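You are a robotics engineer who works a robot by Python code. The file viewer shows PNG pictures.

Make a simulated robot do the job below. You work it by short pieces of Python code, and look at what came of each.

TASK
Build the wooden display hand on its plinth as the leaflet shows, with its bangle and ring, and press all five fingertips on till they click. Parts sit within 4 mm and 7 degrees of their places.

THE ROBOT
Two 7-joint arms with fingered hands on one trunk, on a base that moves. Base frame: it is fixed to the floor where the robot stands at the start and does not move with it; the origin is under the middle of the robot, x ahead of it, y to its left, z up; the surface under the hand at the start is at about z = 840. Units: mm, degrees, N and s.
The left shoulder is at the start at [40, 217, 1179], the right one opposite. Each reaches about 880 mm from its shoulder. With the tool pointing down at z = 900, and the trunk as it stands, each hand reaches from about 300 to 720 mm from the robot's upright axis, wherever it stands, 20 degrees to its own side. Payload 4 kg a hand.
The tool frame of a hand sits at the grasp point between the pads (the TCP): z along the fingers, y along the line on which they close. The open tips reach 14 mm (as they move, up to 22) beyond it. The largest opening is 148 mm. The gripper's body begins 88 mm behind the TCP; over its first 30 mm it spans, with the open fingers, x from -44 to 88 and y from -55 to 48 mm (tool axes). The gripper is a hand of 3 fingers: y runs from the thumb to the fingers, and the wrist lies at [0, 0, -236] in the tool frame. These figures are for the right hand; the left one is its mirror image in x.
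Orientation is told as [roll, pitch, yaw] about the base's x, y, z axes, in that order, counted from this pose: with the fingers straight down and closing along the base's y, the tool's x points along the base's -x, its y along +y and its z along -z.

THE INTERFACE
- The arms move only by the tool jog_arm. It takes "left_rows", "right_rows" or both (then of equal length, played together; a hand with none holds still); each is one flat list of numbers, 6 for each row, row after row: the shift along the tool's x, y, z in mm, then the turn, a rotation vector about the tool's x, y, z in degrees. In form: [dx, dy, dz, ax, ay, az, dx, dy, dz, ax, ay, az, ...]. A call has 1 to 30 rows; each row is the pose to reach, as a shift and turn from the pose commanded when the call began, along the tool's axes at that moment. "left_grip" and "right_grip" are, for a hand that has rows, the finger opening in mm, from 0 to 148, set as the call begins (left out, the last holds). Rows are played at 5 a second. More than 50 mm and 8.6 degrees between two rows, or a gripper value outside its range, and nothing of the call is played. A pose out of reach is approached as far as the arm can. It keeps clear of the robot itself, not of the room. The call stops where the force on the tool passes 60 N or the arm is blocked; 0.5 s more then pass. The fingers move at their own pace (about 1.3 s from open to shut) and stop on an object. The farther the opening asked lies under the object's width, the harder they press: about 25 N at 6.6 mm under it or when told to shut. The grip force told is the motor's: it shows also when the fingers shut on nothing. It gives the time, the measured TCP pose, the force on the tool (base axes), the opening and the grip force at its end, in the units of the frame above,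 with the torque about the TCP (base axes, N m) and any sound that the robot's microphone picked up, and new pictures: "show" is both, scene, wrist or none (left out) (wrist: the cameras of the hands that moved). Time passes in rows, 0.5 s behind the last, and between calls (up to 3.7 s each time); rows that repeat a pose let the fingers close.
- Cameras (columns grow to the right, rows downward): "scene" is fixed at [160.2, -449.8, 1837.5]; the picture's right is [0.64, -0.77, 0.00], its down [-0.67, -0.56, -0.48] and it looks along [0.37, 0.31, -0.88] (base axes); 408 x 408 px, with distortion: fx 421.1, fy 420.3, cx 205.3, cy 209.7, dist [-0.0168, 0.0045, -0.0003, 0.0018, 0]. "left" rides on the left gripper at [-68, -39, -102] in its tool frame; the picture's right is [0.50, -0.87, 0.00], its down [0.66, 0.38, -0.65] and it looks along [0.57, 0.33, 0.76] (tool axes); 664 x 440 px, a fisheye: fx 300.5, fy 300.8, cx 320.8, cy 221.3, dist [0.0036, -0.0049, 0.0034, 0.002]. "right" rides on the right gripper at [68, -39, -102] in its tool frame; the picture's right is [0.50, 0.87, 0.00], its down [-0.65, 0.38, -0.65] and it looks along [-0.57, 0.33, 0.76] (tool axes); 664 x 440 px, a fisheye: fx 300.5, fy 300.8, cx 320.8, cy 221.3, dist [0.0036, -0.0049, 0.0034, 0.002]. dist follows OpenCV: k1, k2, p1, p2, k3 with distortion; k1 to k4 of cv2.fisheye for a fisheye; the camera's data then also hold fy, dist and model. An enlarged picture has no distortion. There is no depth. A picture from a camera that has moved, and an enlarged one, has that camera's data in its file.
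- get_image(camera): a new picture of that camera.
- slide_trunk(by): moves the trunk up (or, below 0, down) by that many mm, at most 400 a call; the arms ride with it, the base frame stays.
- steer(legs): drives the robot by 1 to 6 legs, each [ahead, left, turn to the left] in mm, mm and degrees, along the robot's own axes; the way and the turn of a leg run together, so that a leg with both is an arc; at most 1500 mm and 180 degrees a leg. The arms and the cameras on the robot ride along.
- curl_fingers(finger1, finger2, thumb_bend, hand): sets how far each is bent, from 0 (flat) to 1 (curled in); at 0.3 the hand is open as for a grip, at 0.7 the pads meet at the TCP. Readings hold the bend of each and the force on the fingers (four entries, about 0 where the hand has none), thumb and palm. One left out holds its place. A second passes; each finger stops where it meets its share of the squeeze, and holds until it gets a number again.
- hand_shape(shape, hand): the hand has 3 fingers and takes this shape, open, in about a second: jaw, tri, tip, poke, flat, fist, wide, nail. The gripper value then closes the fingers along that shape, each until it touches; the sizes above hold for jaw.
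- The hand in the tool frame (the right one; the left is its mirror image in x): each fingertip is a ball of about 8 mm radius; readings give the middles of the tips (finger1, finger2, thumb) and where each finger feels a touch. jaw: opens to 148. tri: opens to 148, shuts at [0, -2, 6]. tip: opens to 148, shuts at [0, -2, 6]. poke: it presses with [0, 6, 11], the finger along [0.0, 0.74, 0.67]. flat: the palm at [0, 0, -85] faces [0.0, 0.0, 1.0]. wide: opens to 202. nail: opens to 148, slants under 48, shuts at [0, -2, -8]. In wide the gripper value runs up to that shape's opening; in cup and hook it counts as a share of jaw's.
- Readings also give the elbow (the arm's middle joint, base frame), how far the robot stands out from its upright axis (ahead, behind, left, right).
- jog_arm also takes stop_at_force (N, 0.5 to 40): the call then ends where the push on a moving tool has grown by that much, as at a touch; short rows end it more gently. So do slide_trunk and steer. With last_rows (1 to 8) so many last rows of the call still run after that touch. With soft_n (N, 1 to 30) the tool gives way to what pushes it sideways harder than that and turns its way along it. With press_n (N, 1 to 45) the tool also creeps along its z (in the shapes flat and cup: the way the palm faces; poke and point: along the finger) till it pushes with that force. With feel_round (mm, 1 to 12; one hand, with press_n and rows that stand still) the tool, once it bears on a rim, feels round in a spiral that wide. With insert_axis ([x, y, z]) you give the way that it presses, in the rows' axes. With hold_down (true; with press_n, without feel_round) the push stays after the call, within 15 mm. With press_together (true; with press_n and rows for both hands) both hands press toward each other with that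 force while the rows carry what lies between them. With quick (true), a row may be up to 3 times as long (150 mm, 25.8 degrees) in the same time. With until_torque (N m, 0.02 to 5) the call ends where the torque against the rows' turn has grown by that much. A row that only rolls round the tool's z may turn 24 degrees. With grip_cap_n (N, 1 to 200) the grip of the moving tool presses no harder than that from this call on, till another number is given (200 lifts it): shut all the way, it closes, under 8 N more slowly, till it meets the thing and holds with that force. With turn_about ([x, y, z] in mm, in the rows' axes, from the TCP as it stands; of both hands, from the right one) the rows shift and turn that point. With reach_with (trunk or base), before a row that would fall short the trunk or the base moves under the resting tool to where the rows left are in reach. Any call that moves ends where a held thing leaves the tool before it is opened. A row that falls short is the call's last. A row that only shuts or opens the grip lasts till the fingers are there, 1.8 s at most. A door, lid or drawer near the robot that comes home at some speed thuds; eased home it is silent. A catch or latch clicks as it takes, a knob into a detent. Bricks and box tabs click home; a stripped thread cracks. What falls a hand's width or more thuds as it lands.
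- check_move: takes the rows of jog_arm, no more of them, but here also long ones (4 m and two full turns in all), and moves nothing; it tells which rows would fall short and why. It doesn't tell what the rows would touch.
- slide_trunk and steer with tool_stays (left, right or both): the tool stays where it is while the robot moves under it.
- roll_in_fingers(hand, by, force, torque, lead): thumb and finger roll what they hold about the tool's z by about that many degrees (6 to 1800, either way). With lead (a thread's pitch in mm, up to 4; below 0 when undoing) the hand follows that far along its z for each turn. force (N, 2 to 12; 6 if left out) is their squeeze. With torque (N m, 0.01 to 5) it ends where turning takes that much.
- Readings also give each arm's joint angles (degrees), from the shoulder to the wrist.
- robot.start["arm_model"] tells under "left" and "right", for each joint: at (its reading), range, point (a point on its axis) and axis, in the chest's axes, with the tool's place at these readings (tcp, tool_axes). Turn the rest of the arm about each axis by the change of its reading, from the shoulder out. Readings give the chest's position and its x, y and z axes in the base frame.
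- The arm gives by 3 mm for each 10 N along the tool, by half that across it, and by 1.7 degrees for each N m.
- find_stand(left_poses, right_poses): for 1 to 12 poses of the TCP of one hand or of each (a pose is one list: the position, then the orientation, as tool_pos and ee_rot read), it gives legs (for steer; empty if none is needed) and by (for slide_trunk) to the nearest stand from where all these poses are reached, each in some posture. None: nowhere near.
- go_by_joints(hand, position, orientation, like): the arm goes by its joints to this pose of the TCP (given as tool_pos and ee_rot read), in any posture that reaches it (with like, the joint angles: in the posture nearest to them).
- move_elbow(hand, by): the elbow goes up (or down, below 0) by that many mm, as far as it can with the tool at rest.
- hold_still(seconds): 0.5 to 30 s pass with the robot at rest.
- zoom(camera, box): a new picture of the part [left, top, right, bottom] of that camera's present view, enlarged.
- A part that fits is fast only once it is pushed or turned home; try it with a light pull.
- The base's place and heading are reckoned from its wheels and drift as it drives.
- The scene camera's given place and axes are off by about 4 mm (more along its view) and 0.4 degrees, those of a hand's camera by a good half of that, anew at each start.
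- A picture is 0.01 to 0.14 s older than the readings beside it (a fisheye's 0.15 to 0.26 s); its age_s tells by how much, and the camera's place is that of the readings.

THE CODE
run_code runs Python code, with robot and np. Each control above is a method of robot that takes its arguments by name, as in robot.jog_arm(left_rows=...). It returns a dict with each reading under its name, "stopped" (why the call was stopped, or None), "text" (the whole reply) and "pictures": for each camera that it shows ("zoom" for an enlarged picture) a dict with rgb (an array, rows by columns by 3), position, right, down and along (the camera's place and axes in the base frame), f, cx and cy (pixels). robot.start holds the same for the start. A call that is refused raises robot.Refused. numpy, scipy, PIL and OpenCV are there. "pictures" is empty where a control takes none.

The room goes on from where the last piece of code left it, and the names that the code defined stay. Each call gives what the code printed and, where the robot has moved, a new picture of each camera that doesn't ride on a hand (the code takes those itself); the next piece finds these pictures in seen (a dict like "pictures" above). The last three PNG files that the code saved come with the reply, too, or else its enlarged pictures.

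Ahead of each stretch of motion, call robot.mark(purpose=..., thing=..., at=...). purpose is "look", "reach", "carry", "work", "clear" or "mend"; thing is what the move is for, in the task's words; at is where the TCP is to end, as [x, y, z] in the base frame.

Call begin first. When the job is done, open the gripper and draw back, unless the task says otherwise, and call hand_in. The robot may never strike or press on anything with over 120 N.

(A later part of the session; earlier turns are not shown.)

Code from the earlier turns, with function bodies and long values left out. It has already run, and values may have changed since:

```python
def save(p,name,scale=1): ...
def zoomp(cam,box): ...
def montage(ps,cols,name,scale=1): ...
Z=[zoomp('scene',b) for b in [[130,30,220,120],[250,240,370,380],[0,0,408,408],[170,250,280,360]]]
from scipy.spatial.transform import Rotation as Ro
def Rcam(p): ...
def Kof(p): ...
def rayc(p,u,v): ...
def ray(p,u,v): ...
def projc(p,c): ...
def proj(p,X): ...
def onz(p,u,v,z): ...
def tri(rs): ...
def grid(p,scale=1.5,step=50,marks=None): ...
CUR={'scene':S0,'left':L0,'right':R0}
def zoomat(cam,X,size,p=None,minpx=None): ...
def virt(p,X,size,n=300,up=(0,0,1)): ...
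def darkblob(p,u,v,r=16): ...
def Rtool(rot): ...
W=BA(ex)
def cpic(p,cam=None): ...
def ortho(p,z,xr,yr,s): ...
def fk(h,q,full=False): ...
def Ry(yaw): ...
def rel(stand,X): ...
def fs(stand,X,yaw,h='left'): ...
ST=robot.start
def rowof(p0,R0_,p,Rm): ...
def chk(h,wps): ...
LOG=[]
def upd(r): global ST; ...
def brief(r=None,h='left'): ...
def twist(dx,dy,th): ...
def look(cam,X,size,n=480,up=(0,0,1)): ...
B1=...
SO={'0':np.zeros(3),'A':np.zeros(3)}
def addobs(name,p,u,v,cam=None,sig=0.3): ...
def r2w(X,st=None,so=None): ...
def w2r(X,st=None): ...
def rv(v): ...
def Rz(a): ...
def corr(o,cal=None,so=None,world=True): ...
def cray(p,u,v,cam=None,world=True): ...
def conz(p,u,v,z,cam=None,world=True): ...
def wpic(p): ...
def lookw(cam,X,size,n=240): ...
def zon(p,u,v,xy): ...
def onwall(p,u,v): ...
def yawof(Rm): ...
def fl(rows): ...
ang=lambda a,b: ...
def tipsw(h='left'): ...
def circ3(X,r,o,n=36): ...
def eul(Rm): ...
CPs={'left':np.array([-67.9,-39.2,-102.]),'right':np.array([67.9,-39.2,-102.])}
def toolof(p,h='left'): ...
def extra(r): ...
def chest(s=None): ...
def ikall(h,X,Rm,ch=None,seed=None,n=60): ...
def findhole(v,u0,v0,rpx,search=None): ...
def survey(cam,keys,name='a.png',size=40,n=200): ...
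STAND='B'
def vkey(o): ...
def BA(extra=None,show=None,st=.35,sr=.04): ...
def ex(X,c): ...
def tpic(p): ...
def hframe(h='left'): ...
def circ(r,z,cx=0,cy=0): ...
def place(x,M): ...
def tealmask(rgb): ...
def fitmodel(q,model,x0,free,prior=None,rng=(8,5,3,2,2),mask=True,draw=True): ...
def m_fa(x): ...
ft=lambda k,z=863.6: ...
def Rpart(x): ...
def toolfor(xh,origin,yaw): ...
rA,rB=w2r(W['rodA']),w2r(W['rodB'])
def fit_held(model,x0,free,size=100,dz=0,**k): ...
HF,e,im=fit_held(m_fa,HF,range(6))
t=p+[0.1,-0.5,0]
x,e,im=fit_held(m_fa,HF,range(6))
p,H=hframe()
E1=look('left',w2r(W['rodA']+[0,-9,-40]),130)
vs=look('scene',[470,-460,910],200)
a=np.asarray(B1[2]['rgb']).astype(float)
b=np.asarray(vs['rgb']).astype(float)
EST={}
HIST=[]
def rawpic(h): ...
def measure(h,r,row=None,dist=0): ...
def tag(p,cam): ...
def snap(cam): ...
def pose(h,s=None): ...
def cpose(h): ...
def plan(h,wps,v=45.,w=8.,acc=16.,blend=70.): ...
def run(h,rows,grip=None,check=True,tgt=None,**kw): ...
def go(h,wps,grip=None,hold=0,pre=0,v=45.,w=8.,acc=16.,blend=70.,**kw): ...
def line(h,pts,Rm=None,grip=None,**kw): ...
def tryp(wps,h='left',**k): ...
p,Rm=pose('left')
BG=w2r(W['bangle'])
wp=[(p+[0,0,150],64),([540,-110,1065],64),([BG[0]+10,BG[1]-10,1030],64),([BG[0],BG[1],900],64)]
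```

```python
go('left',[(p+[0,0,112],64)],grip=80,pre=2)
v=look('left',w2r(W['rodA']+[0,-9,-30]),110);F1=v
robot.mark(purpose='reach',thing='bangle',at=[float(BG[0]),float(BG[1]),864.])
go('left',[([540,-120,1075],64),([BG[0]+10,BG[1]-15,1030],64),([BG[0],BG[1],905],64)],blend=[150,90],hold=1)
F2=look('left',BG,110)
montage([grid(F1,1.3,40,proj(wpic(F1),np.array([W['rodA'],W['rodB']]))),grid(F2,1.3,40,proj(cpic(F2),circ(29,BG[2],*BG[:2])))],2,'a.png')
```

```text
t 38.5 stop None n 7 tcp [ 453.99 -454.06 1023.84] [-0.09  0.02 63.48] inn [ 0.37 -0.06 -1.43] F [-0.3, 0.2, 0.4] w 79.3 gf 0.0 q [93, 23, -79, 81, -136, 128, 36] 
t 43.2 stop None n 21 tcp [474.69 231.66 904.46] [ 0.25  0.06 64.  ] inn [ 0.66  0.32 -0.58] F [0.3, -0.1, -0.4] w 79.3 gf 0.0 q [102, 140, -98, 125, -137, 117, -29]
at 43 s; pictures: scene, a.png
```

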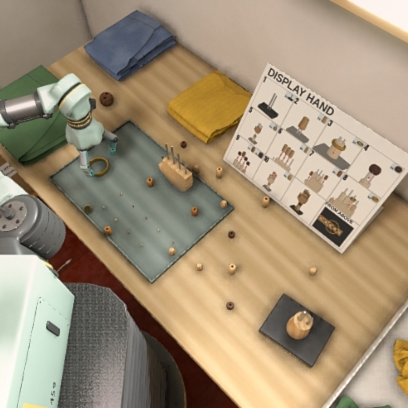

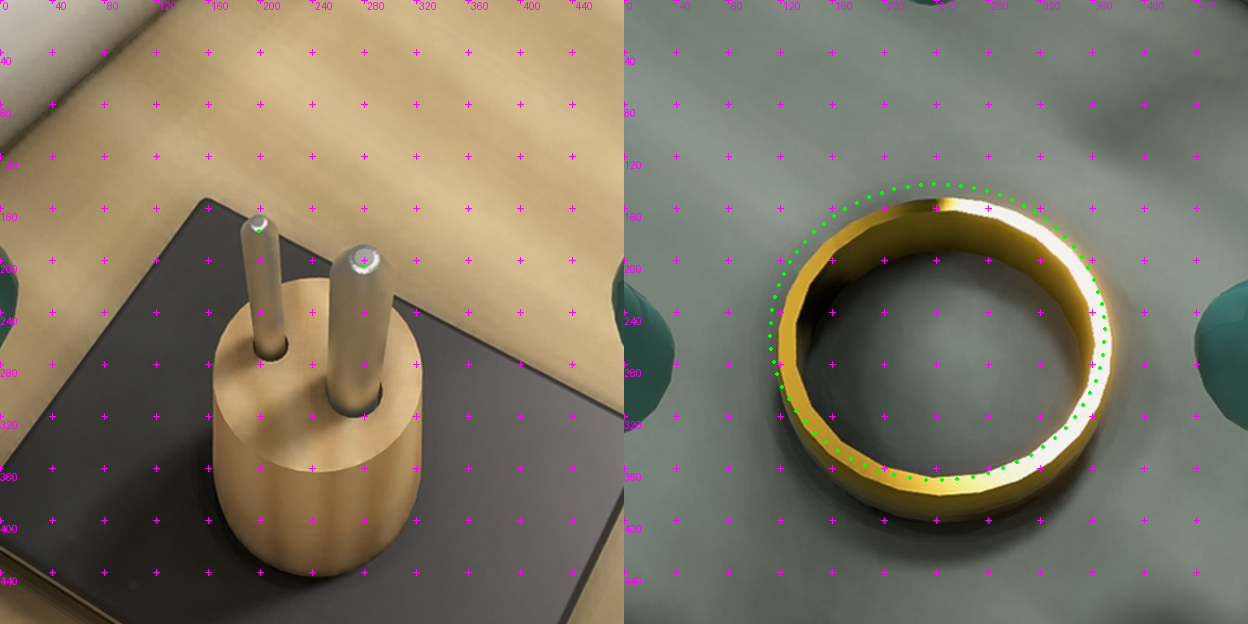

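```python
addobs('rodA',F1,280,197.7,sig=.15);addobs('rodB',F1,199.3,171.5,sig=.15)
addobs('rodA',E1,280,110.5,sig=.2);addobs('rodB',E1,205,116,sig=.3)
def m_ring(x):
    R_,r_,h=x[6:9];return [circ(R_,0),circ(R_,-h)],[circ(r_,0)]
x,e,m=fitmodel(cpic(F2),m_ring,np.r_[BG[0]+1.5,BG[1]+2,861,0,0,0,29,26,12],[0,1,6,7,8],rng=(10,6,3,2));print(x,e)
addobs('bangle',F2,*proj(cpic(F2),x[:3]),sig=.2)
vk,ve=BA(ex,['rod','bangle','dark3','p0_2'],st=.6,sr=.06)
for k,e in zip(vk,ve):print(k[:2],np.round(k[2:]),e)
x,e,m=fitmodel(cpic(F2),m_ring,np.r_[x[:2],W['bangle'][2],x[3:]],[0,1,6,7,8],rng=(6,3,2));print(x,e);XB=x
save({'rgb':grid(F2,1.3,480,m)},'a.png');print(ST['left_elbow'])
```

```text
[475.33 233.69 861.     0.     0.     0.    28.77  25.82  15.26] 0.2706151966151996
cost 21.3 n 107 {'scene': array([-3.55,  2.6 ,  1.35,  0.39,  0.34,  0.35]), 'left': array([ 1.95,  1.17,  1.1 ,  0.04, -0.07, -0.05]), 'right': array([-2.1 ,  0.1 , -0.89, -0.17, -0.05, -0.25])} {'0': array([0., 0., 0.]), 'A': array([-1.75, -0.11,  0.89]), 'B': array([ 4.36, -3.28,  0.5 ])} sd left [0.75 0.83 1.63 0.08 0.07 0.07]
bangle [476.42 234.16 860.58] [0.23 0.33 0.52 0.04]
dark3 [ 405.24 -301.86  857.9 ] [0.15 0.11 0.07 0.03 0.03 0.03 0.06]
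p0_2 [ 582.42   30.84 1014.02] [0.3  0.19 0.07 0.06 0.25]
rodA [ 459.24 -446.52  984.53] [0.18 0.16 0.08 0.26 0.09 0.11 0.17]
rodB [ 460.61 -464.93  978.58] [0.08 0.02 0.12 0.1  0.07 0.24]
('scene', '0') [ 160. -450. 1838.] [-0.  0.  0.  0.  0.  0.]
('left', '0') [ 556.  -17. 1272.] [-0.2  -0.13  0.04 -0.05  0.04 -0.04]
('right', '0') [ 294. -423. 1180.] [ 0.24  0.11  0.24  0.02 -0.04  0.02]
('left', 'A') [ 237. -272. 1271.] [ 0.97  0.63 -0.62  0.06  0.01 -0.02]
('right', 'A') [-237. -178. 1179.] [ 0.6   0.11  0.37 -0.03 -0.05  0.13]
('left', 'A') [ 952.  276. 1078.] [ 0.57  0.08 -0.73  0.04 -0.07  0.  ]
('left', 'A') [ 476. -153. 1193.] [-0.67 -0.12  0.19 -0.01  0.04  0.04]
('left', 'B') [ 536. -352. 1193.] [-0.07  0.09 -0.05  0.01 -0.    0.01]
('right', 'B') [-136. -592. 1181.] [-0.17 -0.01 -0.21  0.03  0.04 -0.01]
('left', 'B') [ 519. -411. 1126.] [ 0.46  0.45 -0.4   0.01 -0.01 -0.01]
('left', 'B') [ 517. -409. 1017.] [-0.1  -0.22  0.78 -0.    0.01  0.  ]
('left', 'B') [ 540.  275. 1006.] [-0.09 -0.34  0.13 -0.01  0.    0.  ]
[475.11 233.83 860.58   0.     0.     0.    28.86  25.9   15.46] 0.2698791575727876
[236.3, 370.5, 1118.6]
at 43 s; pictures: a.png
```

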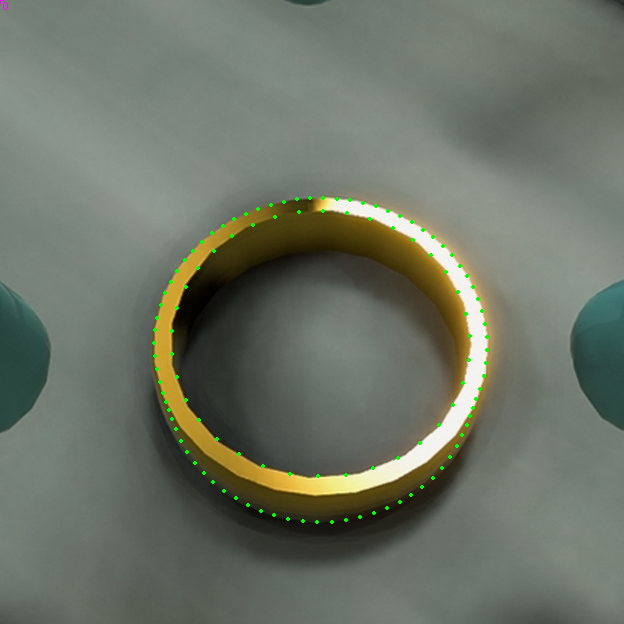

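```python
c=XB[:2]
go('left',[([c[0],c[1],885],64),([c[0],c[1],868],64)],grip=72,v=18,acc=10,blend=10)
line('left',[[c[0],c[1],z] for z in (865.5,863.3)],stop_at_force=3)
r=line('left',[[c[0],c[1],863.3]]*3,grip=0,grip_cap_n=10);print(r['left_fingertips'],r.get('left_touch'),r['left_finger forces'])
x0=XB.copy();x0[:6]=[0,0,-2.7,0,0,0];x0[8]=14.5
HB,e,im=fit_held(m_ring,x0,[0,1,2,3,4,8],size=110,rng=(12,8,4,2));print(HB,e);save({'rgb':im},'a.png',1.3)
```

```text
t 44.9 stop None n 4 tcp [475.77 234.28 867.74] [ 0.26  0.02 64.01] inn [ 1.13  0.78 -0.45] F [-0.2, 0.1, 0.6] w 70.5 gf 0.0 q [104, 141, -105, 124, -138, 111, -27] 
t 46.0 stop None n 2 tcp [475.31 233.68 863.1 ] [ 0.19 -0.   64.  ] inn [ 0.45 -0.32 -0.44] F [0.1, 0.2, 0.1] w 70.5 gf 0.1 q [101, 140, -106, 124, -135, 106, -24] 
t 47.2 stop None n 3 tcp [475.08 233.6  863.27] [ 0.22  0.01 64.02] inn [-0.08 -0.53 -0.07] F [-0.3, 0.4, -0.3] w 52.4 gf 10.0 q [101, 140, -106, 124, -135, 106, -24] 
[[-29.8, 17.7, 5.5], [29.9, 17.3, 5.4], [-0.6, -33.2, 5.9]] [[-26.0, 15.3, 5.8], [24.5, 14.4, 4.9], [0.0, -28.0, 5.6]] [8.2, 7.3, 0.0, 0.0, 8.3, 0.0]
[-1.31  1.57 -6.96 -3.76  2.87  0.   28.86 25.9  14.9 ] 0.45889315109837525
at 47 s; pictures: scene, a.png
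```

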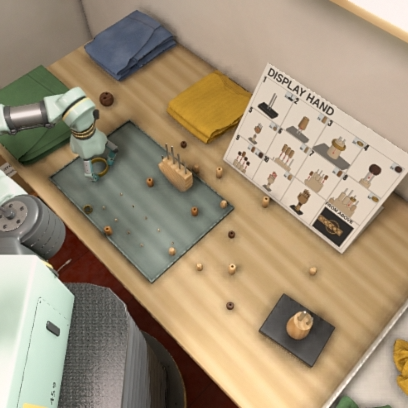

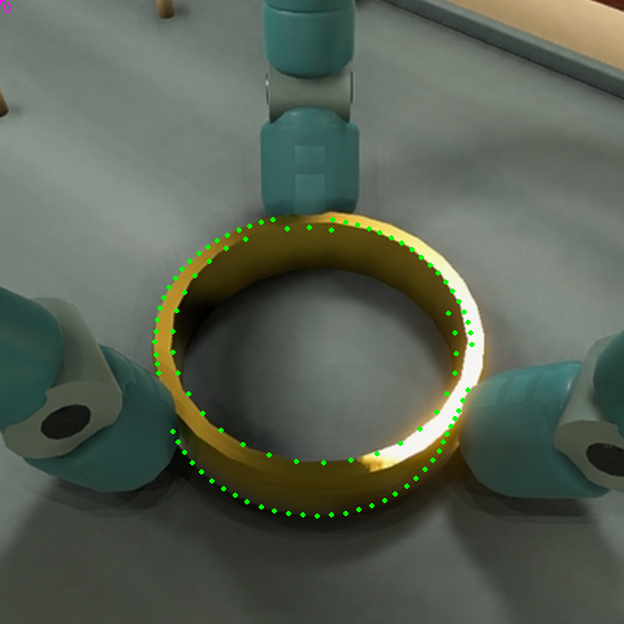

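```python
def rods():
    rA,rB=w2r(W['rodA']),w2r(W['rodB']);RY=-86.0-SO['B'][2];return rA,rB,RY,(rA+rB)/2+Rz(RY)[:,0]*(7.96-18.47/2)
rA,rB,RY,OFA=rods();print(rA,rB,RY,OFA)
p,Rm=pose('left')
wp=[(p+[0,0,120],64),([530,-100,1085],64),([OFA[0],OFA[1],1065],64),([OFA[0],OFA[1],965],64)]
print(tryp(wp,blend=[80,150,45]))
robot.mark(purpose='carry',thing='bangle over the forearm',at=[float(OFA[0]),float(OFA[1]),906.])
go('left',wp,blend=[80,150,45],hold=1)
p,H=hframe();v=look('left',p+[0,0,-20],120);q=tpic(v)
x0[:6]=[0,0.5,-2.7,0,0,0];x0[8]=14.5
HB,e,m=fitmodel(q,m_ring,x0,[0,1,2,3,4],rng=(6,4,3,2));print(HB,e)
ax=H.T@(np.r_[OFA[:2],932]-p);print('forearm axis in hand',ax)
save({'rgb':grid(q,1.4,480,list(m)+list(proj(q,circ(20,0)+ax)))},'a.png')
```

```text
[ 451.85 -447.12  984.53] [ 453.06 -465.54  978.58] -86.49685528410288 [ 452.38 -455.06  981.56]
(23, 'every row is in reach')
t 53.0 stop None n 24 tcp [ 449.76 -455.88  966.23] [-0.3   0.02 64.05] inn [-2.78 -0.87  1.31] F [-0.1, 0.1, -0.6] w 53.1 gf 10.2 q [85, 23, -77, 83, -140, 124, 40] 
[ 0.21  0.55 -2.52  0.47 -0.06  0.   28.86 25.9  14.5 ] 0.2533950978698678
forearm axis in hand [  1.89  -1.82 -34.24]
at 53 s; pictures: scene, a.png
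```

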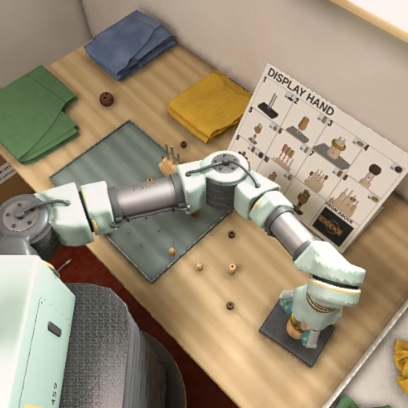

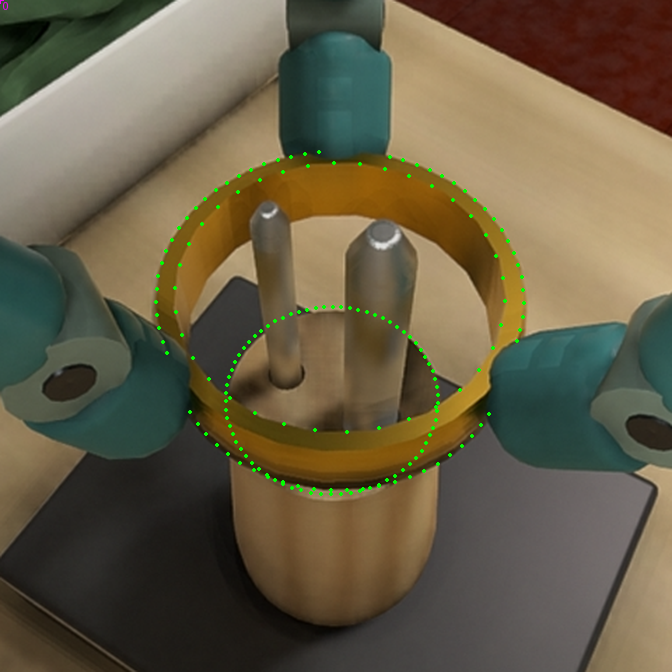

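```python
t=np.r_[OFA[:2],0]-Rz(64)@[.2,.55,0]+[0.2,0.3,0]
line('left',[t+[0,0,z] for z in (961,956,951,946,941,936,931,926,921,916,911,907,904.5)],Ry(64),stop_at_force=4)
p,Rm=pose('left')
robot.mark(purpose='clear',thing='let go of the bangle',at=[float(p[0]),float(p[1]),1024.])
go('left',[(p+[0,0,120],64)],grip=76,pre=3,hold=1)
F3=look('left',w2r(W['rodA']+[0,-9,-70]),130);snap('scene');vs=look('scene',[466,-462,890],110)
montage([grid(F3,1.3,40,proj(wpic(F3),np.array([W['rodA'],W['rodB']]))),grid(vs,1.3,40)],2,'a.png')
```

```text
t 56.1 stop None n 13 tcp [ 452.99 -454.72  904.97] [-0.28  0.03 64.06] inn [0.   0.74 0.77] F [-0.5, -0.5, -0.4] w 53.0 gf 10.1 q [78, 23, -76, 82, -143, 119, 41] 
t 59.4 stop None n 9 tcp [ 453.15 -455.12 1025.43] [ 0.09 -0.18 63.99] inn [ 0.26 -0.62  0.7 ] F [-0.5, 0.3, 0.8] w 74.6 gf 0.1 q [93, 23, -78, 80, -136, 129, 35]
at 59 s; pictures: scene, a.png
```

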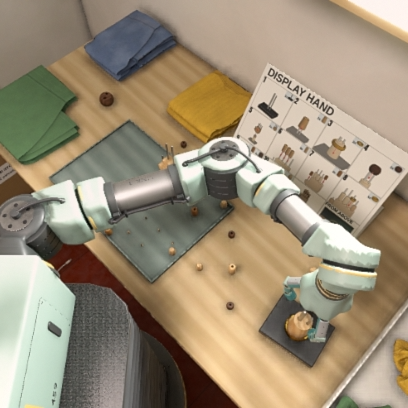

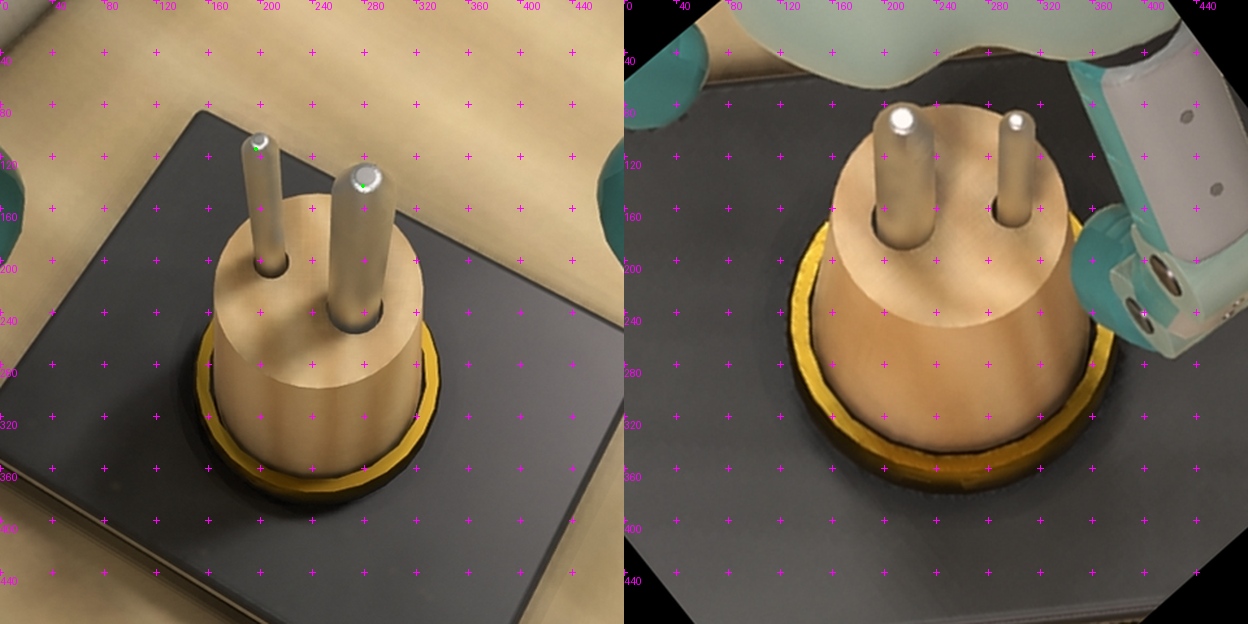

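```python
addobs('rodA',F3,281.3,135.3,sig=.15);addobs('rodB',F3,199.7,108.5,sig=.15)
addobs('rodA',vs,213.5,92,sig=.3);addobs('rodB',vs,301.5,92.5,sig=.3)
def m_ring2(x): return [circ(x[6],0),circ(x[6],-x[8])],[circ(x[7],0)]
x,e,m=fitmodel(wpic(F3),m_ring2,np.r_[r2w(OFA)[:2],876,0,0,0,28.86,25.9,14.5],[2,3,4],rng=(6,4,2));print('bangle',x,e)
bA,bB=w2r(W['ballA']),w2r(W['ballB']);BC=bA+(bB-bA)*7.96/18.47;print(BC,ang(bA,bB))
wp=[([560,-30,1100],107),([BC[0]-10,BC[1]-40,1010],147),([BC[0],BC[1],905],150)]
print(tryp(wp,blend=[150,90]))
robot.mark(purpose='reach',thing='wrist ball',at=[float(BC[0]),float(BC[1]),862.])
go('left',wp,blend=[150,90],hold=1,grip=66)
F4=look('left',BC+[0,0,-10],80)
save({'rgb':grid(F4,1.4,40,proj(wpic(F4),np.array([W['ballA'],W['ballB']])))},'a.png');print(ST['left_elbow'])
```

```text
bangle [ 459.84 -454.45  879.56    4.34    6.95    0.     28.86   25.9    14.5 ] 0.7697278593078067
[668.37 402.62 869.89] 29.2269759543316
(24, 'every row is in reach')
t 65.7 stop None n 25 tcp [669.11 402.82 903.24] [  0.06   0.09 149.74] inn [ 0.77  0.21 -1.83] F [-0.4, 1.3, -0.5] w 66.0 gf 0.2 q [100, 111, -99, 48, -126, 106, 13] 
[401.9, 313.5, 1152.9]
at 66 s; pictures: scene, a.png
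```

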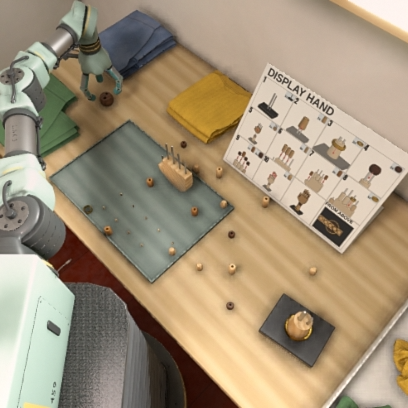

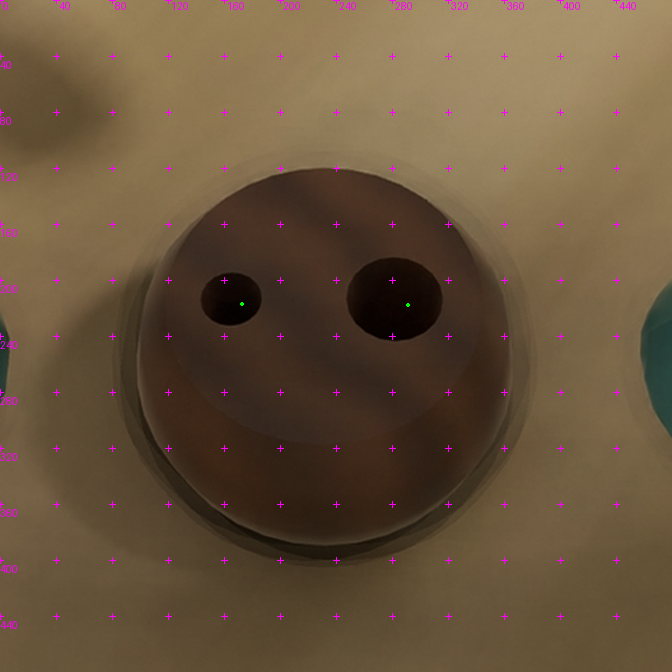

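```python
hA=darkblob(F4,282,213.5,48);hB=darkblob(F4,165,213.5,32);print(hA,hB)
addobs('ballA',F4,*hA,sig=.12);addobs('ballB',F4,*hB,sig=.12)
vk,ve=BA(ex,['rod','ball','dark3','p0_2'],st=.6,sr=.06)
for k,e in list(zip(vk,ve))[7:]:print(k[:2],np.round(k[2:]),e)
def m_ball(x):
    rt,re,h,a,sp=x[6:11];zs=np.linspace(-1,1,7)
    return [circ(re-(re-rt)*s*s,-h/2*(1-s)) for s in zs],[circ(5.5,0,-a),circ(3.45,0,sp-a)]
bA,bB=w2r(W['ballA']),w2r(W['ballB']);BC=bA+(bB-bA)*7.96/18.47
g=dict(cpic(F4));g['rgb']=(255*(np.asarray(F4['rgb'])/255.)**.7).astype(np.uint8)
XBL,e,m=fitmodel(g,m_ball,np.r_[BC,0,0,ang(bA,bB),18,22.5,28,7.96,18.47],[0,1,5,6,7,9,10],rng=(8,5,3,2));print(XBL,e)
snap('scene');vs=look('scene',[466,-462,880],90);OW=r2w(OFA)
montage([grid(g,1.3,480,m),grid(vs,1.3,480,proj(wpic(vs),np.r_[circ(28.86,876.5,*OW[:2])[::2],circ(28.86,862,*OW[:2])[::2]]))],2,'a.png')
```

```text
(281.4244535951853, 213.35840988280012) (164.83513694054776, 213.22324649298596)
cost 24.2 n 113 {'scene': array([-3.49,  2.5 ,  1.73,  0.39,  0.36,  0.32]), 'left': array([ 1.45,  1.01,  1.1 ,  0.03, -0.06, -0.02]), 'right': array([-1.95,  0.08, -0.9 , -0.17, -0.03, -0.22])} {'0': array([0., 0., 0.]), 'A': array([-1.77, -0.16,  0.88]), 'B': array([ 4.3 , -3.9 ,  0.53])} sd left [0.55 0.57 1.63 0.07 0.07 0.07]
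ballA [662.1  401.19 869.76] [0.1  0.12 0.13 0.05]
ballB [677.99 410.27 869.84] [0.08 0.2  0.09 0.04]
dark3 [ 405.27 -301.96  857.76] [0.15 0.12 0.08 0.02 0.03 0.02 0.04]
p0_2 [ 582.74   30.8  1013.97] [0.29 0.21 0.11 0.05 0.29]
rodA [ 459.19 -446.7   984.49] [0.22 0.17 0.08 0.22 0.1  0.09 0.19 0.09 0.09]
rodB [ 460.57 -465.07  978.51] [0.14 0.05 0.18 0.08 0.09 0.2  0.08 0.05]
('left', 'B') [ 536. -352. 1193.] [-0.26 -0.01 -0.04  0.    0.01  0.01]
('right', 'B') [-136. -592. 1181.] [-0.2   0.12 -0.22  0.03  0.04 -0.01]
('left', 'B') [ 519. -411. 1126.] [ 0.09  0.34 -0.26  0.01 -0.   -0.01]
('left', 'B') [ 517. -409. 1017.] [-0.25 -0.2   0.9  -0.    0.01  0.  ]
('left', 'B') [ 540.  275. 1006.] [ 0.13 -0.33  0.04 -0.01 -0.    0.  ]
('left', 'B') [ 518. -412. 1128.] [ 0.75  0.1  -0.23  0.   -0.02  0.  ]
('left', 'B') [ 630.  471. 1005.] [-0.24 -0.05  0.09 -0.    0.   -0.  ]
[669.68 403.03 869.8    0.     0.    29.17  17.78  22.46  28.     7.99  18.23] 0.49564222166650684
at 66 s; pictures: a.png
```

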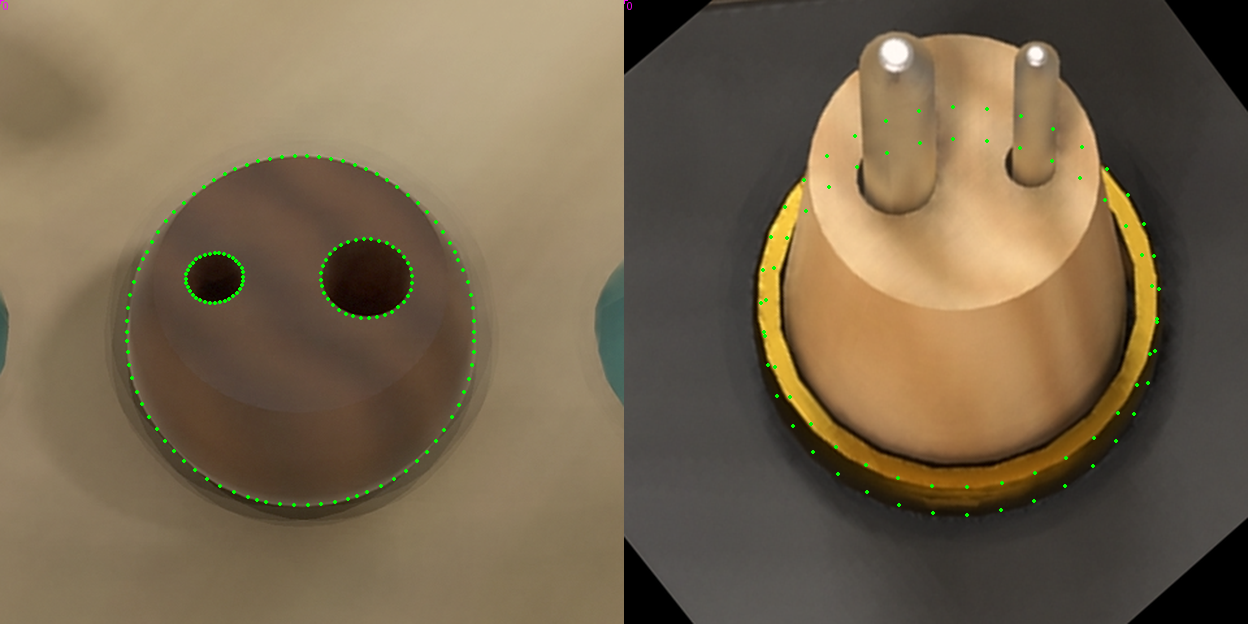

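```python
c=XBL[:2]+Rz(120+180)[:2,0]*0.4
go('left',[([c[0],c[1],880],150),([c[0],c[1],862.5],150)],grip=58,v=18,acc=10,blend=10,hold=1)
v=look('left',pose('left')[0],80);q=tpic(v)
def gam(q,g=.7): q=dict(q);q['rgb']=(255*(np.asarray(q['rgb'])/255.)**g).astype(np.uint8);return q
x0=XBL.copy();x0[:6]=[0,0,7,0,0,XBL[5]-150];x0[6:8]*=1.008;x0[10]=18.38
x,e,m=fitmodel(gam(q),m_ball,x0,[0,1,2,5,8],rng=(14,8,4,2));print(x,e);im0=grid(gam(q),1,480,m)
p,H=hframe();d=H@np.r_[x[:2]-[0,.5],0];print(d)
if np.linalg.norm(d)<4:
    r=line('left',[p+d*(np.linalg.norm(d)>.8)]*4,grip=0,grip_cap_n=14);print(r['left_fingertips'],r.get('left_touch'),r['left_finger forces'])
    q=gam(tpic(look('left',pose('left')[0],80)));x[:2]=0
    HL,e,m=fitmodel(q,m_ball,x,range(6),rng=(10,6,3,2));print(HL,e)
    montage([im0,grid(q,1,480,m)],2,'a.png',1.3)
else: save({'rgb':im0},'a.png')
```

```text
t 67.0 stop None n 5 tcp [671.24 402.08 862.75] [  0.05   0.01 149.73] inn [ 2.29 -1.02  0.42] F [-0.8, -0.5, -0.2] w 56.7 gf 0.1 q [108, 110, -111, 45, -122, 100, 15] 
[   2.3    -0.43    7.77    0.      0.   -139.38   17.93   22.63   34.02    7.99   18.38] 0.8405452968411747
[-1.51  1.96 -0.  ]
t 68.3 stop None n 4 tcp [669.82 403.68 862.06] [  0.02   0.08 149.72] inn [ 0.22 -0.79 -1.49] F [-0.1, -0.2, 0.3] w 39.4 gf 14.3 q [108, 111, -111, 45, -122, 99, 15] 
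[[-25.1, 14.8, 6.8], [24.2, 13.7, 5.1], [0.0, -26.4, 6.5]] [[-21.0, 12.6, 6.3], [19.9, 11.9, 5.7], [-1.3, -21.2, 6.8]] [12.1, 11.6, 0.1, 0.1, 12.4, 0.0]
[  -2.7     3.9     4.96   -4.63   -4.7  -139.86   17.93   22.63   34.02    7.99   18.38] 0.7521785612717604
at 68 s; pictures: scene, a.png
```

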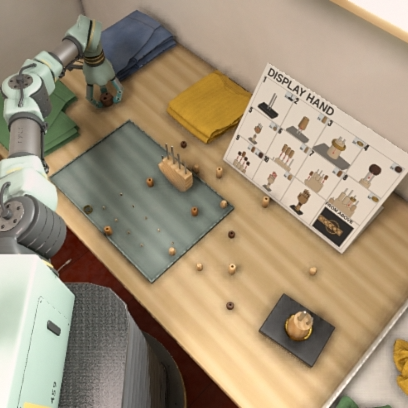

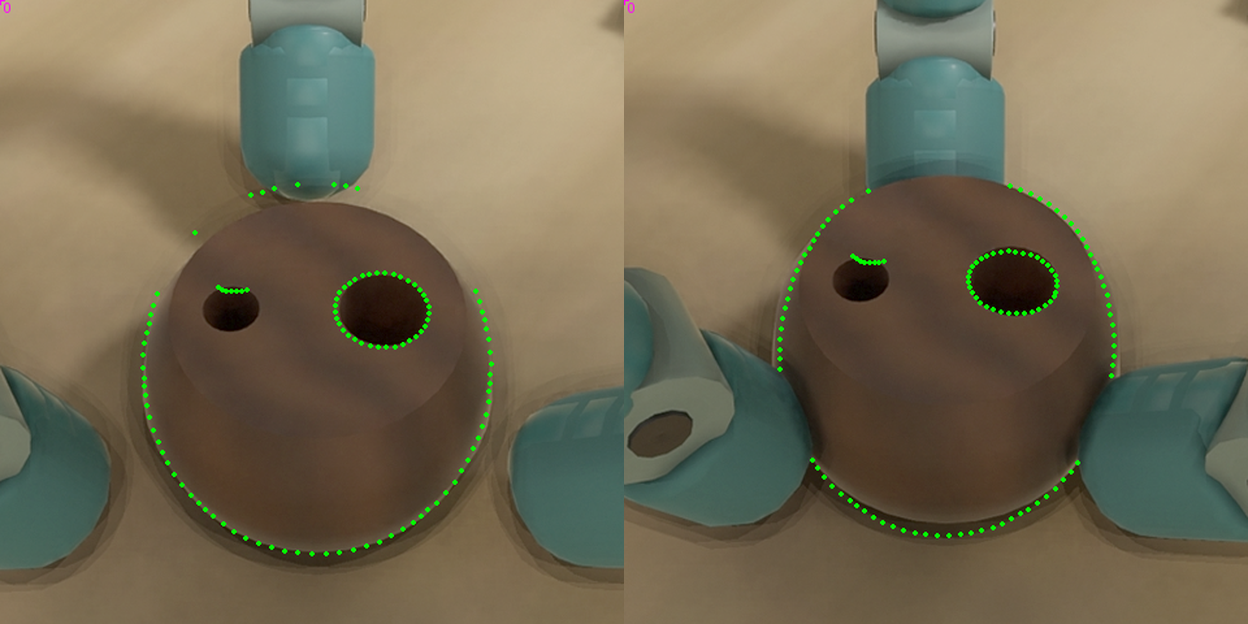

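```python
def init2(q,uA,uB,z,x0,rA=45,rB=30):
    a=onz(q,*darkblob(q,*uA,rA),z);b=onz(q,*darkblob(q,*uB,rB),z);x=np.array(x0,float)
    x[:3]=a+(b-a)/np.linalg.norm(b-a)*x[9];x[3:5]=0;x[5]=ang(a,b);print('spacing',np.linalg.norm(a-b));return x
uA,uB=((1012-624)/1.3,279/1.3),((860-624)/1.3,280/1.3)
x0=XBL.copy();x0[10]=18.38
x=init2(q,uA,uB,7,x0)
HL,e,m=fitmodel(q,m_ball,x,[0,1,2,5,6,7,8],rng=(5,4,3,2));print(HL,e)
save({'rgb':grid(q,1.3,480,m)},'a.png')
```

```text
spacing 18.356107849569987
[   0.11    1.58    6.41    0.      0.   -120.22   17.92   22.85   28.97    7.99   18.38] 0.2699360389934998
at 68 s; pictures: a.png
```

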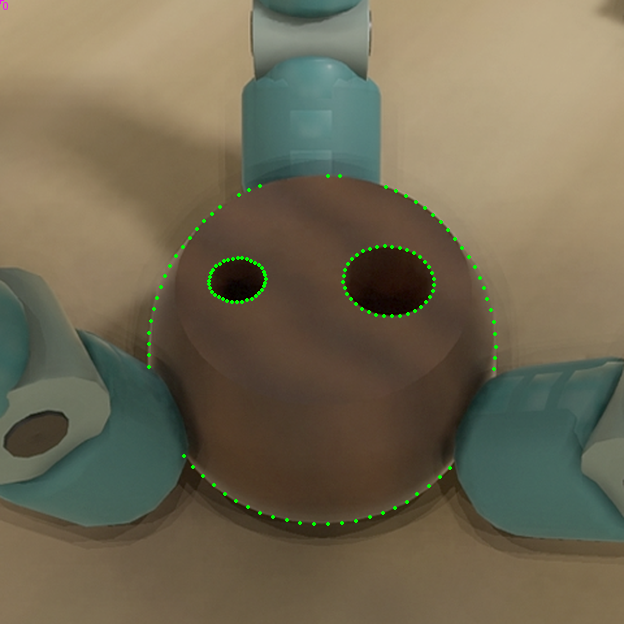

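```python
rA,rB,RY,OFA=rods();print(rA,rB,RY,OFA)
t,Rm=toolfor(HL,[OFA[0],OFA[1],rA[2]+10+29],RY);print(t,eul(Rm))
p,_=pose('left')
wp=[(p+[0,-5,130],146),([570,-20,1100],90),(t+[0,0,55],Rm),(t,Rm)]
print(tryp(wp,blend=[90,150,40]))
robot.mark(purpose='carry',thing='wrist ball onto the rods',at=[float(t[0]),float(t[1]),954.])
go('left',wp,blend=[90,150,40],hold=2)
p,H=hframe();v=look('left',p+[0,0,-15],110);q=gam(tpic(v))
x,e,m=fitmodel(q,m_ball,HL,range(6),rng=(5,4,3,2));print(x[:6],e)
hb=p+place(x,np.array([[-7.96,0,-29],[10.42,0,-29]]))@H.T;print('holes-rods',hb[0]-rA,hb[1]-rB,'axis',np.degrees(H@Rpart(x)[:,2]))
mk=np.r_[circ(5,932,*rA[:2])[::3],circ(3,932,*rB[:2])[::4],circ(20,932,*OFA[:2])[::2]]
save({'rgb':grid(q,1.6,480,list(m)+list(proj(cpic(v),mk)))},'a.png')
```

```text
[ 451.65 -446.95  984.49] [ 452.86 -465.33  978.51] -86.53108849535603 [ 452.18 -454.87  981.5 ]
[ 452.97 -456.24 1017.08] [ 0.    0.   33.69]
(26, 'every row is in reach')
t 75.1 stop None n 28 tcp [ 455.98 -456.15 1018.24] [ 0.1  -0.   33.98] inn [3.13 0.09 1.2 ] F [0.5, -0.6, -0.8] w 39.5 gf 13.8 q [93, 23, -80, 80, -134, 126, 7] 
[   0.16    1.02    5.94    0.75    0.14 -120.29] 0.26568146158522415
holes-rods [ 3.08 -0.02 10.79] [ 3.05  0.02 16.56] axis [ 0.59 -0.62 57.29]
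at 75 s; pictures: scene, a.png
```

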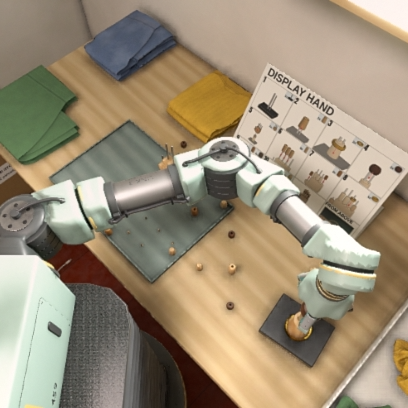

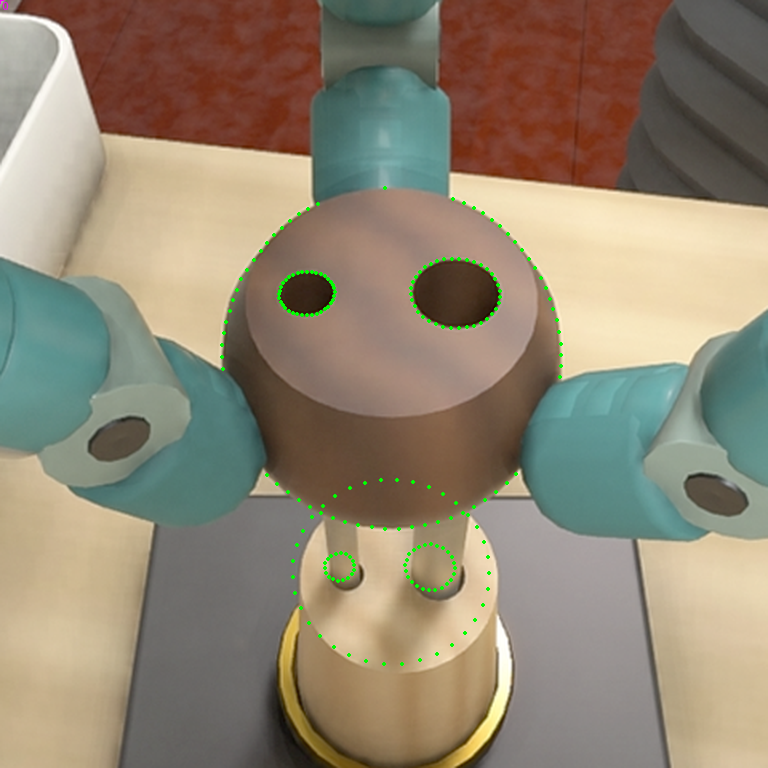

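```python
HL=x
EST['left']['p']+=[-0.9,-0.9,0]
t,Rm=toolfor(HL,[OFA[0],OFA[1],rA[2]+29],RY)
line('left',[t+[0,0,d] for d in (8,5,2,-1,-4,-7,-10,-14,-19,-24,-29,-34,-39,-44,-48,-51,-53,-54.5,-56)],Rm,stop_at_force=6)
p,H=hframe();v=look('left',p+[0,0,5],110);q=gam(tpic(v))
x,e,m=fitmodel(q,m_ball,HL,range(6),rng=(5,4,3,2));print(x[:6],e,'top z',(p+H@x[:3]))
save({'rgb':grid(q,1.4,480,list(m)+list(proj(cpic(v),np.array([rA,rB]))))},'a.png')
```

```text
t 79.2 stop None n 19 tcp [ 453.33 -455.65  953.45] [-0.67 -0.13 34.01] inn [1.05 0.34 3.04] F [-0.6, -0.9, 5.6] w 39.4 gf 13.6 q [85, 24, -80, 83, -137, 120, 12] 
[   0.74    0.11    7.33    0.22   -1.68 -120.3 ] 0.38532429578142047 top z [ 453.82 -455.09  960.79]
at 79 s; pictures: scene, a.png
```

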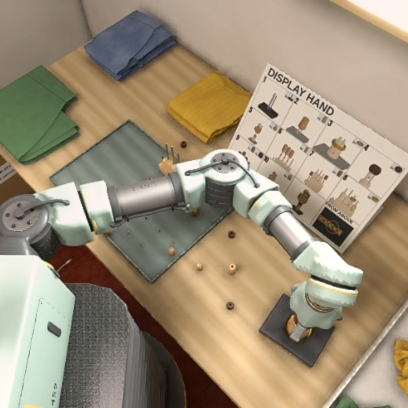

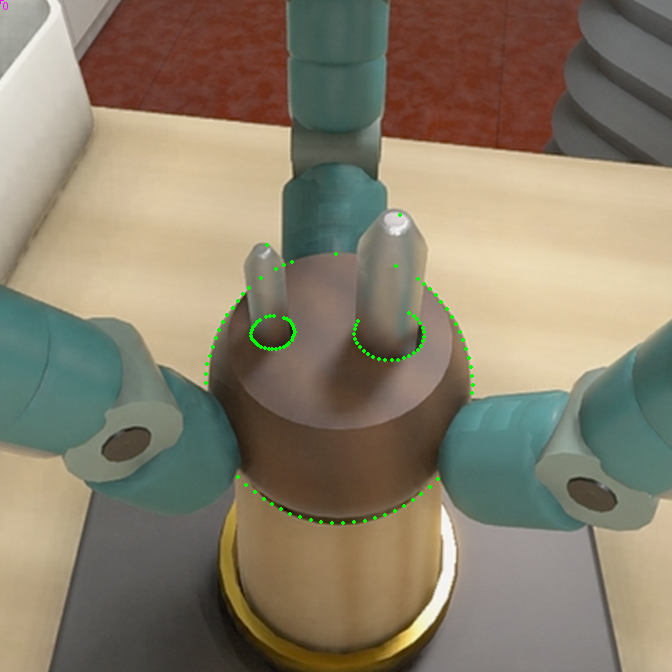

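```python
addobs('rodA',v,396/1.4,217/1.4,sig=.15);addobs('rodB',v,263/1.4,247.5/1.4,sig=.2)
p,Rm=pose('left')
robot.mark(purpose='clear',thing='let go of the wrist ball',at=[float(p[0]),float(p[1]),1025.])
go('left',[(p+[0,0,72],34)],grip=72,pre=2,hold=1)
F5=look('left',w2r(W['rodA']+[0,-9,-30]),100)
montage([grid(F5,1.3,40,proj(wpic(F5),np.array([W['rodA'],W['rodB']])))],1,'a.png')
snap('scene')
ZP=[look('scene',[601,22,925],190,720),look('scene',[601,22,880],140,720)]
montage([grid(z,1,40) for z in ZP],2,'b.png')
```

```text
t 83.1 stop None n 7 tcp [ 453.8  -456.57 1023.52] [-0.2  -0.14 33.97] inn [ 0.82 -1.59 -3.35] F [-0.1, -0.8, 0.5] w 71.4 gf 0.0 q [94, 23, -81, 80, -133, 126, 8]
at 83 s; pictures: scene, a.png, b.png
```

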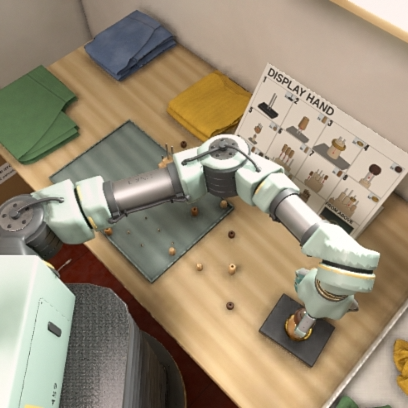

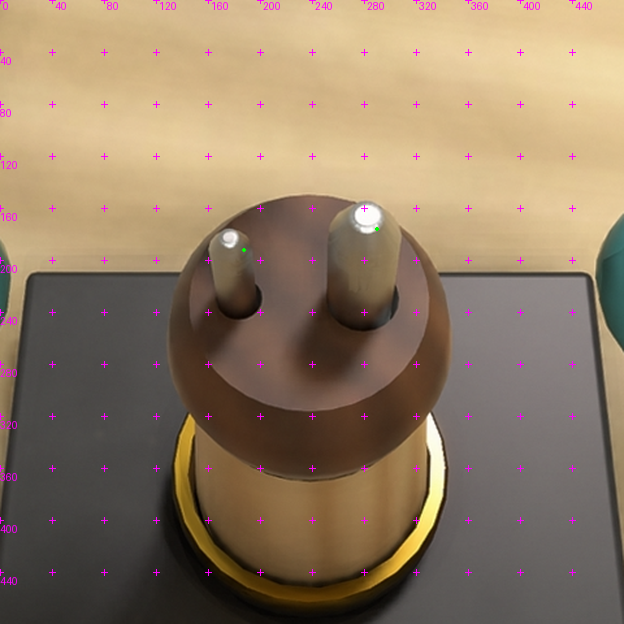

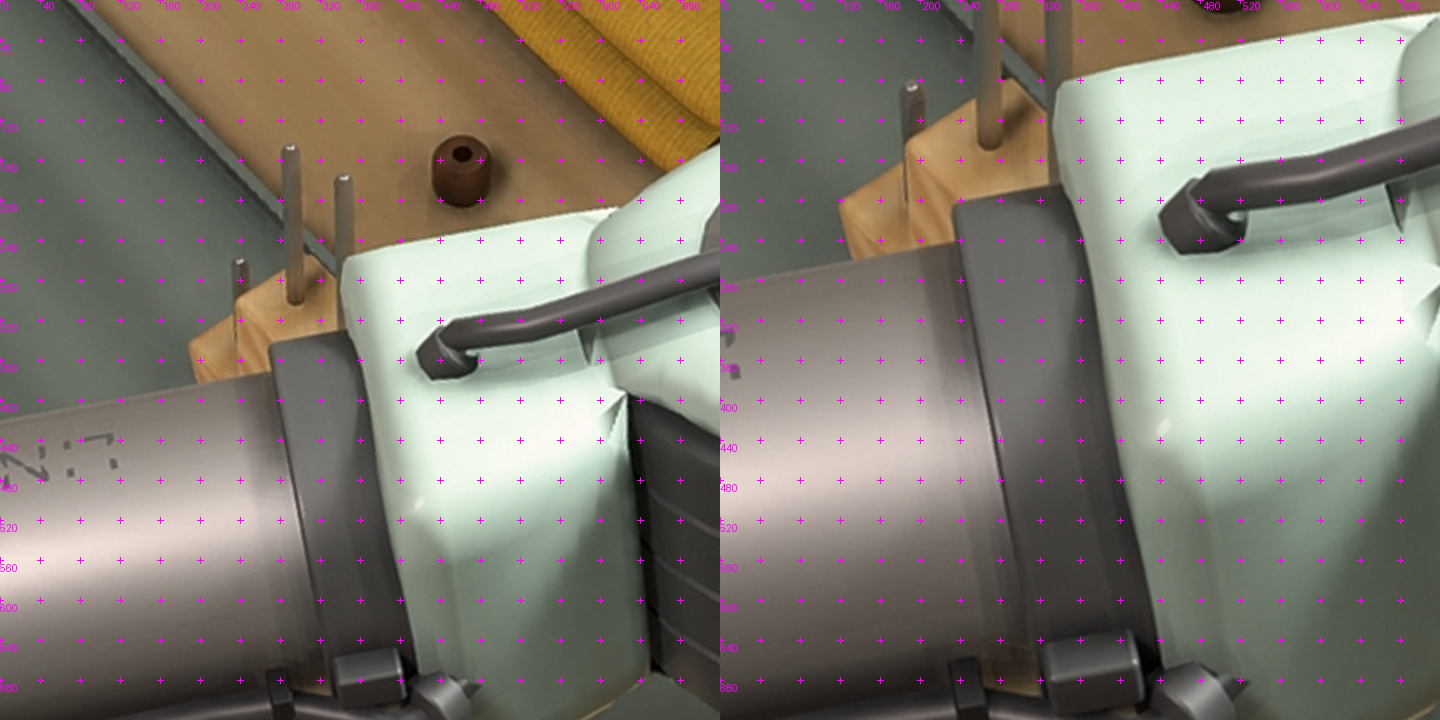

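```python
for t,h,tp,tr,inn,dr in HIST:
    if h=='left':print(t,tp,tr,'p-r',tp-tr,'inn',inn,'dr',dr)
addobs('rodA',F5,366.5/1.3,214/1.3,sig=.15);addobs('rodB',F5,229.5/1.3,237.5/1.3,sig=.15)
vk,ve=BA(ex,['rod','ball','dark3','p0_2'],st=.7,sr=.06)
for k,e in list(zip(vk,ve))[7:]:print(k[:2],np.round(k[2:]),e)
zl=Z[11];save({'rgb':grid(zl,3,20)},'a.png')
```

```text
34.8 [ 453.98 -453.53  913.93] [ 453.5 -454.5  914.5] p-r [ 0.48  0.97 -0.57] inn [0. 0. 0.] dr [0. 0. 0.]
38.5 [ 453.83 -453.36 1023.77] [ 454.4 -454.8 1023. ] p-r [-0.57  1.44  0.77] inn [ 0.37 -0.06 -1.43] dr [-0.06 -0.07 -0.52]
43.2 [473.75 231.86 904.24] [475.7 231.5 904.6] p-r [-1.95  0.36 -0.36] inn [ 0.66  0.32 -0.58] dr [ 0.06  0.25 -0.  ]
44.9 [475.47 234.82 867.11] [477.  234.4 868. ] p-r [-1.53  0.42 -0.89] inn [ 1.13  0.78 -0.45] dr [0.1  0.25 0.01]
46.0 [474.71 232.91 863.72] [476.4 234.1 862. ] p-r [-1.69 -1.19  1.72] inn [ 0.45 -0.32 -0.44] dr [ 0.04  0.06 -0.  ]
47.2 [474.17 232.69 864.06] [475.9 233.9 862.4] p-r [-1.73 -1.21  1.66] inn [-0.08 -0.53 -0.07] dr [0.03 0.06 0.02]
53.0 [ 448.8  -455.76  966.72] [ 450.4 -456.1  965.9] p-r [-1.6   0.34  0.82] inn [-2.78 -0.87  1.31] dr [-0.15 -0.26  0.05]
56.1 [ 452.48 -455.17  905.34] [ 453.5 -453.7  905.2] p-r [-1.02 -1.47  0.14] inn [0.   0.74 0.77] dr [-0.15 -0.24  0.06]
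59.4 [ 452.98 -455.48 1025.76] [ 453.5 -455.2 1025.6] p-r [-0.52 -0.28  0.16] inn [ 0.26 -0.62  0.7 ] dr [ 0.2   0.01 -0.01]
65.7 [668.67 402.76 903.44] [669.6 402.9 902.9] p-r [-0.93 -0.14  0.54] inn [ 0.77  0.21 -1.83] dr [-0.09 -0.04 -0.26]
67.0 [672.44 401.83 863.04] [671.9 401.5 862.8] p-r [0.54 0.33 0.24] inn [ 2.29 -1.02  0.42] dr [-0.05  0.02 -0.27]
68.3 [669.78 403.91 861.41] [670.1 402.6 861.1] p-r [-0.32  1.31  0.31] inn [ 0.22 -0.79 -1.49] dr [-0.03 -0.07 -0.16]
75.1 [ 455.09 -456.8  1018.37] [ 457.1 -455.5 1018.2] p-r [-2.01 -1.3   0.17] inn [3.13 0.09 1.2 ] dr [0.08 0.05 0.3 ]
79.2 [ 453.05 -455.55  954.09] [ 454.4 -455.5  955.1] p-r [-1.35 -0.05 -1.01] inn [1.05 0.34 3.04] dr [0.06 0.06 0.25]
83.1 [ 453.29 -456.78 1022.1 ] [ 455.  -457.7 1022.1] p-r [-1.71  0.92 -0.  ] inn [ 0.82 -1.59 -3.35] dr [-0.09 -0.23 -0.03]
cost 29.4 n 117 {'scene': array([-3.74,  2.49,  2.02,  0.4 ,  0.36,  0.31]), 'left': array([ 1.51,  1.33,  1.08,  0.03, -0.05, -0.02]), 'right': array([-1.64, -0.03, -0.83, -0.17, -0.02, -0.21])} {'0': array([0., 0., 0.]), 'A': array([-1.7 , -0.26,  0.89]), 'B': array([ 4.6 , -3.75,  0.56])} sd left [0.57 0.57 1.63 0.07 0.07 0.07]
ballA [662.02 401.45 869.69] [0.11 0.12 0.12 0.04]
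ballB [677.91 410.53 869.76] [0.08 0.2  0.1  0.04]
dark3 [ 405.05 -301.86  857.7 ] [0.16 0.1  0.09 0.03 0.03 0.03 0.03]
p0_2 [ 582.62   30.98 1013.91] [0.32 0.21 0.1  0.06 0.31]
rodA [ 458.96 -446.61  984.48] [0.21 0.15 0.09 0.2  0.11 0.04 0.21 0.11 0.02 0.03 0.18]
rodB [ 460.37 -465.16  978.35] [0.1  0.07 0.09 0.1  0.04 0.28 0.13 0.1  0.04 0.19]
('left', 'B') [ 536. -352. 1193.] [-0.46 -0.25 -0.07 -0.01  0.02  0.01]
('right', 'B') [-136. -592. 1181.] [-0.33  0.04 -0.34  0.03  0.04 -0.01]
('left', 'B') [ 519. -411. 1126.] [-0.07  0.07 -0.01  0.    0.   -0.  ]
('left', 'B') [ 517. -409. 1017.] [-0.19 -0.31  1.06 -0.    0.01  0.  ]
('left', 'B') [ 540.  275. 1006.] [ 0.21 -0.49  0.05 -0.01 -0.    0.01]
('left', 'B') [ 518. -412. 1128.] [ 0.64 -0.17  0.07 -0.01 -0.01  0.01]
('left', 'B') [ 630.  471. 1005.] [-0.29  0.1   0.05  0.    0.   -0.  ]
('left', 'B') [ 531. -449. 1056.] [-0.4  -0.08  0.55 -0.    0.01  0.  ]
('left', 'B') [ 532. -451. 1126.] [ 0.93  1.06 -1.06  0.02 -0.03 -0.01]
Traceback (most recent call last):
  File "code56", line 7, in <module>
    zl=Z[11];save({'rgb':grid(zl,3,20)},'a.png')
       ~^^^^
IndexError: list index out of range
at 83 s; pictures: none, as the robot has not moved
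```

```python
PC=w2r((W['p0_2']+W['p0_3'])/2);PY=ang(w2r(W['p0_0']),w2r(W['p0_4']));print(PC,PY)
gy=PY+180;G=PC[:2]+Rz(gy)[:2,:2]@[3,6.3]
wp=[([500,-250,1075],55),([G[0]-5,G[1]-25,1075],gy-3),([G[0],G[1],1035],gy)]
print(G,gy,tryp(wp,blend=[150,40]))
robot.mark(purpose='reach',thing='palm',at=[float(G[0]),float(G[1]),935.])
go('left',wp,blend=[150,40],hold=2,grip=70)
F6=look('left',PC+[0,10,-50],170,700)
snap('scene');zl=zoomp('scene',[310,203,354,247])
save({'rgb':grid(F6,1.2,40,proj(wpic(F6),np.array([W['p0_%d'%i] for i in range(5)])))},'a.png');save({'rgb':grid(zl,3,20)},'b.png')
```

```text
[ 578.31   18.14 1009.03] -95.39281959927204
[572.32  21.72] 84.60718040072796 (14, 'every row is in reach')
t 87.2 stop None n 16 tcp [ 574.56   23.   1034.48] [ 0.46  0.19 84.29] inn [ 2.48  1.42 -0.58] F [0.0, 0.1, 0.6] w 69.9 gf 0.2 q [103, 99, -82, 118, -135, 140, 12]
at 87 s; pictures: scene, a.png, b.png
```

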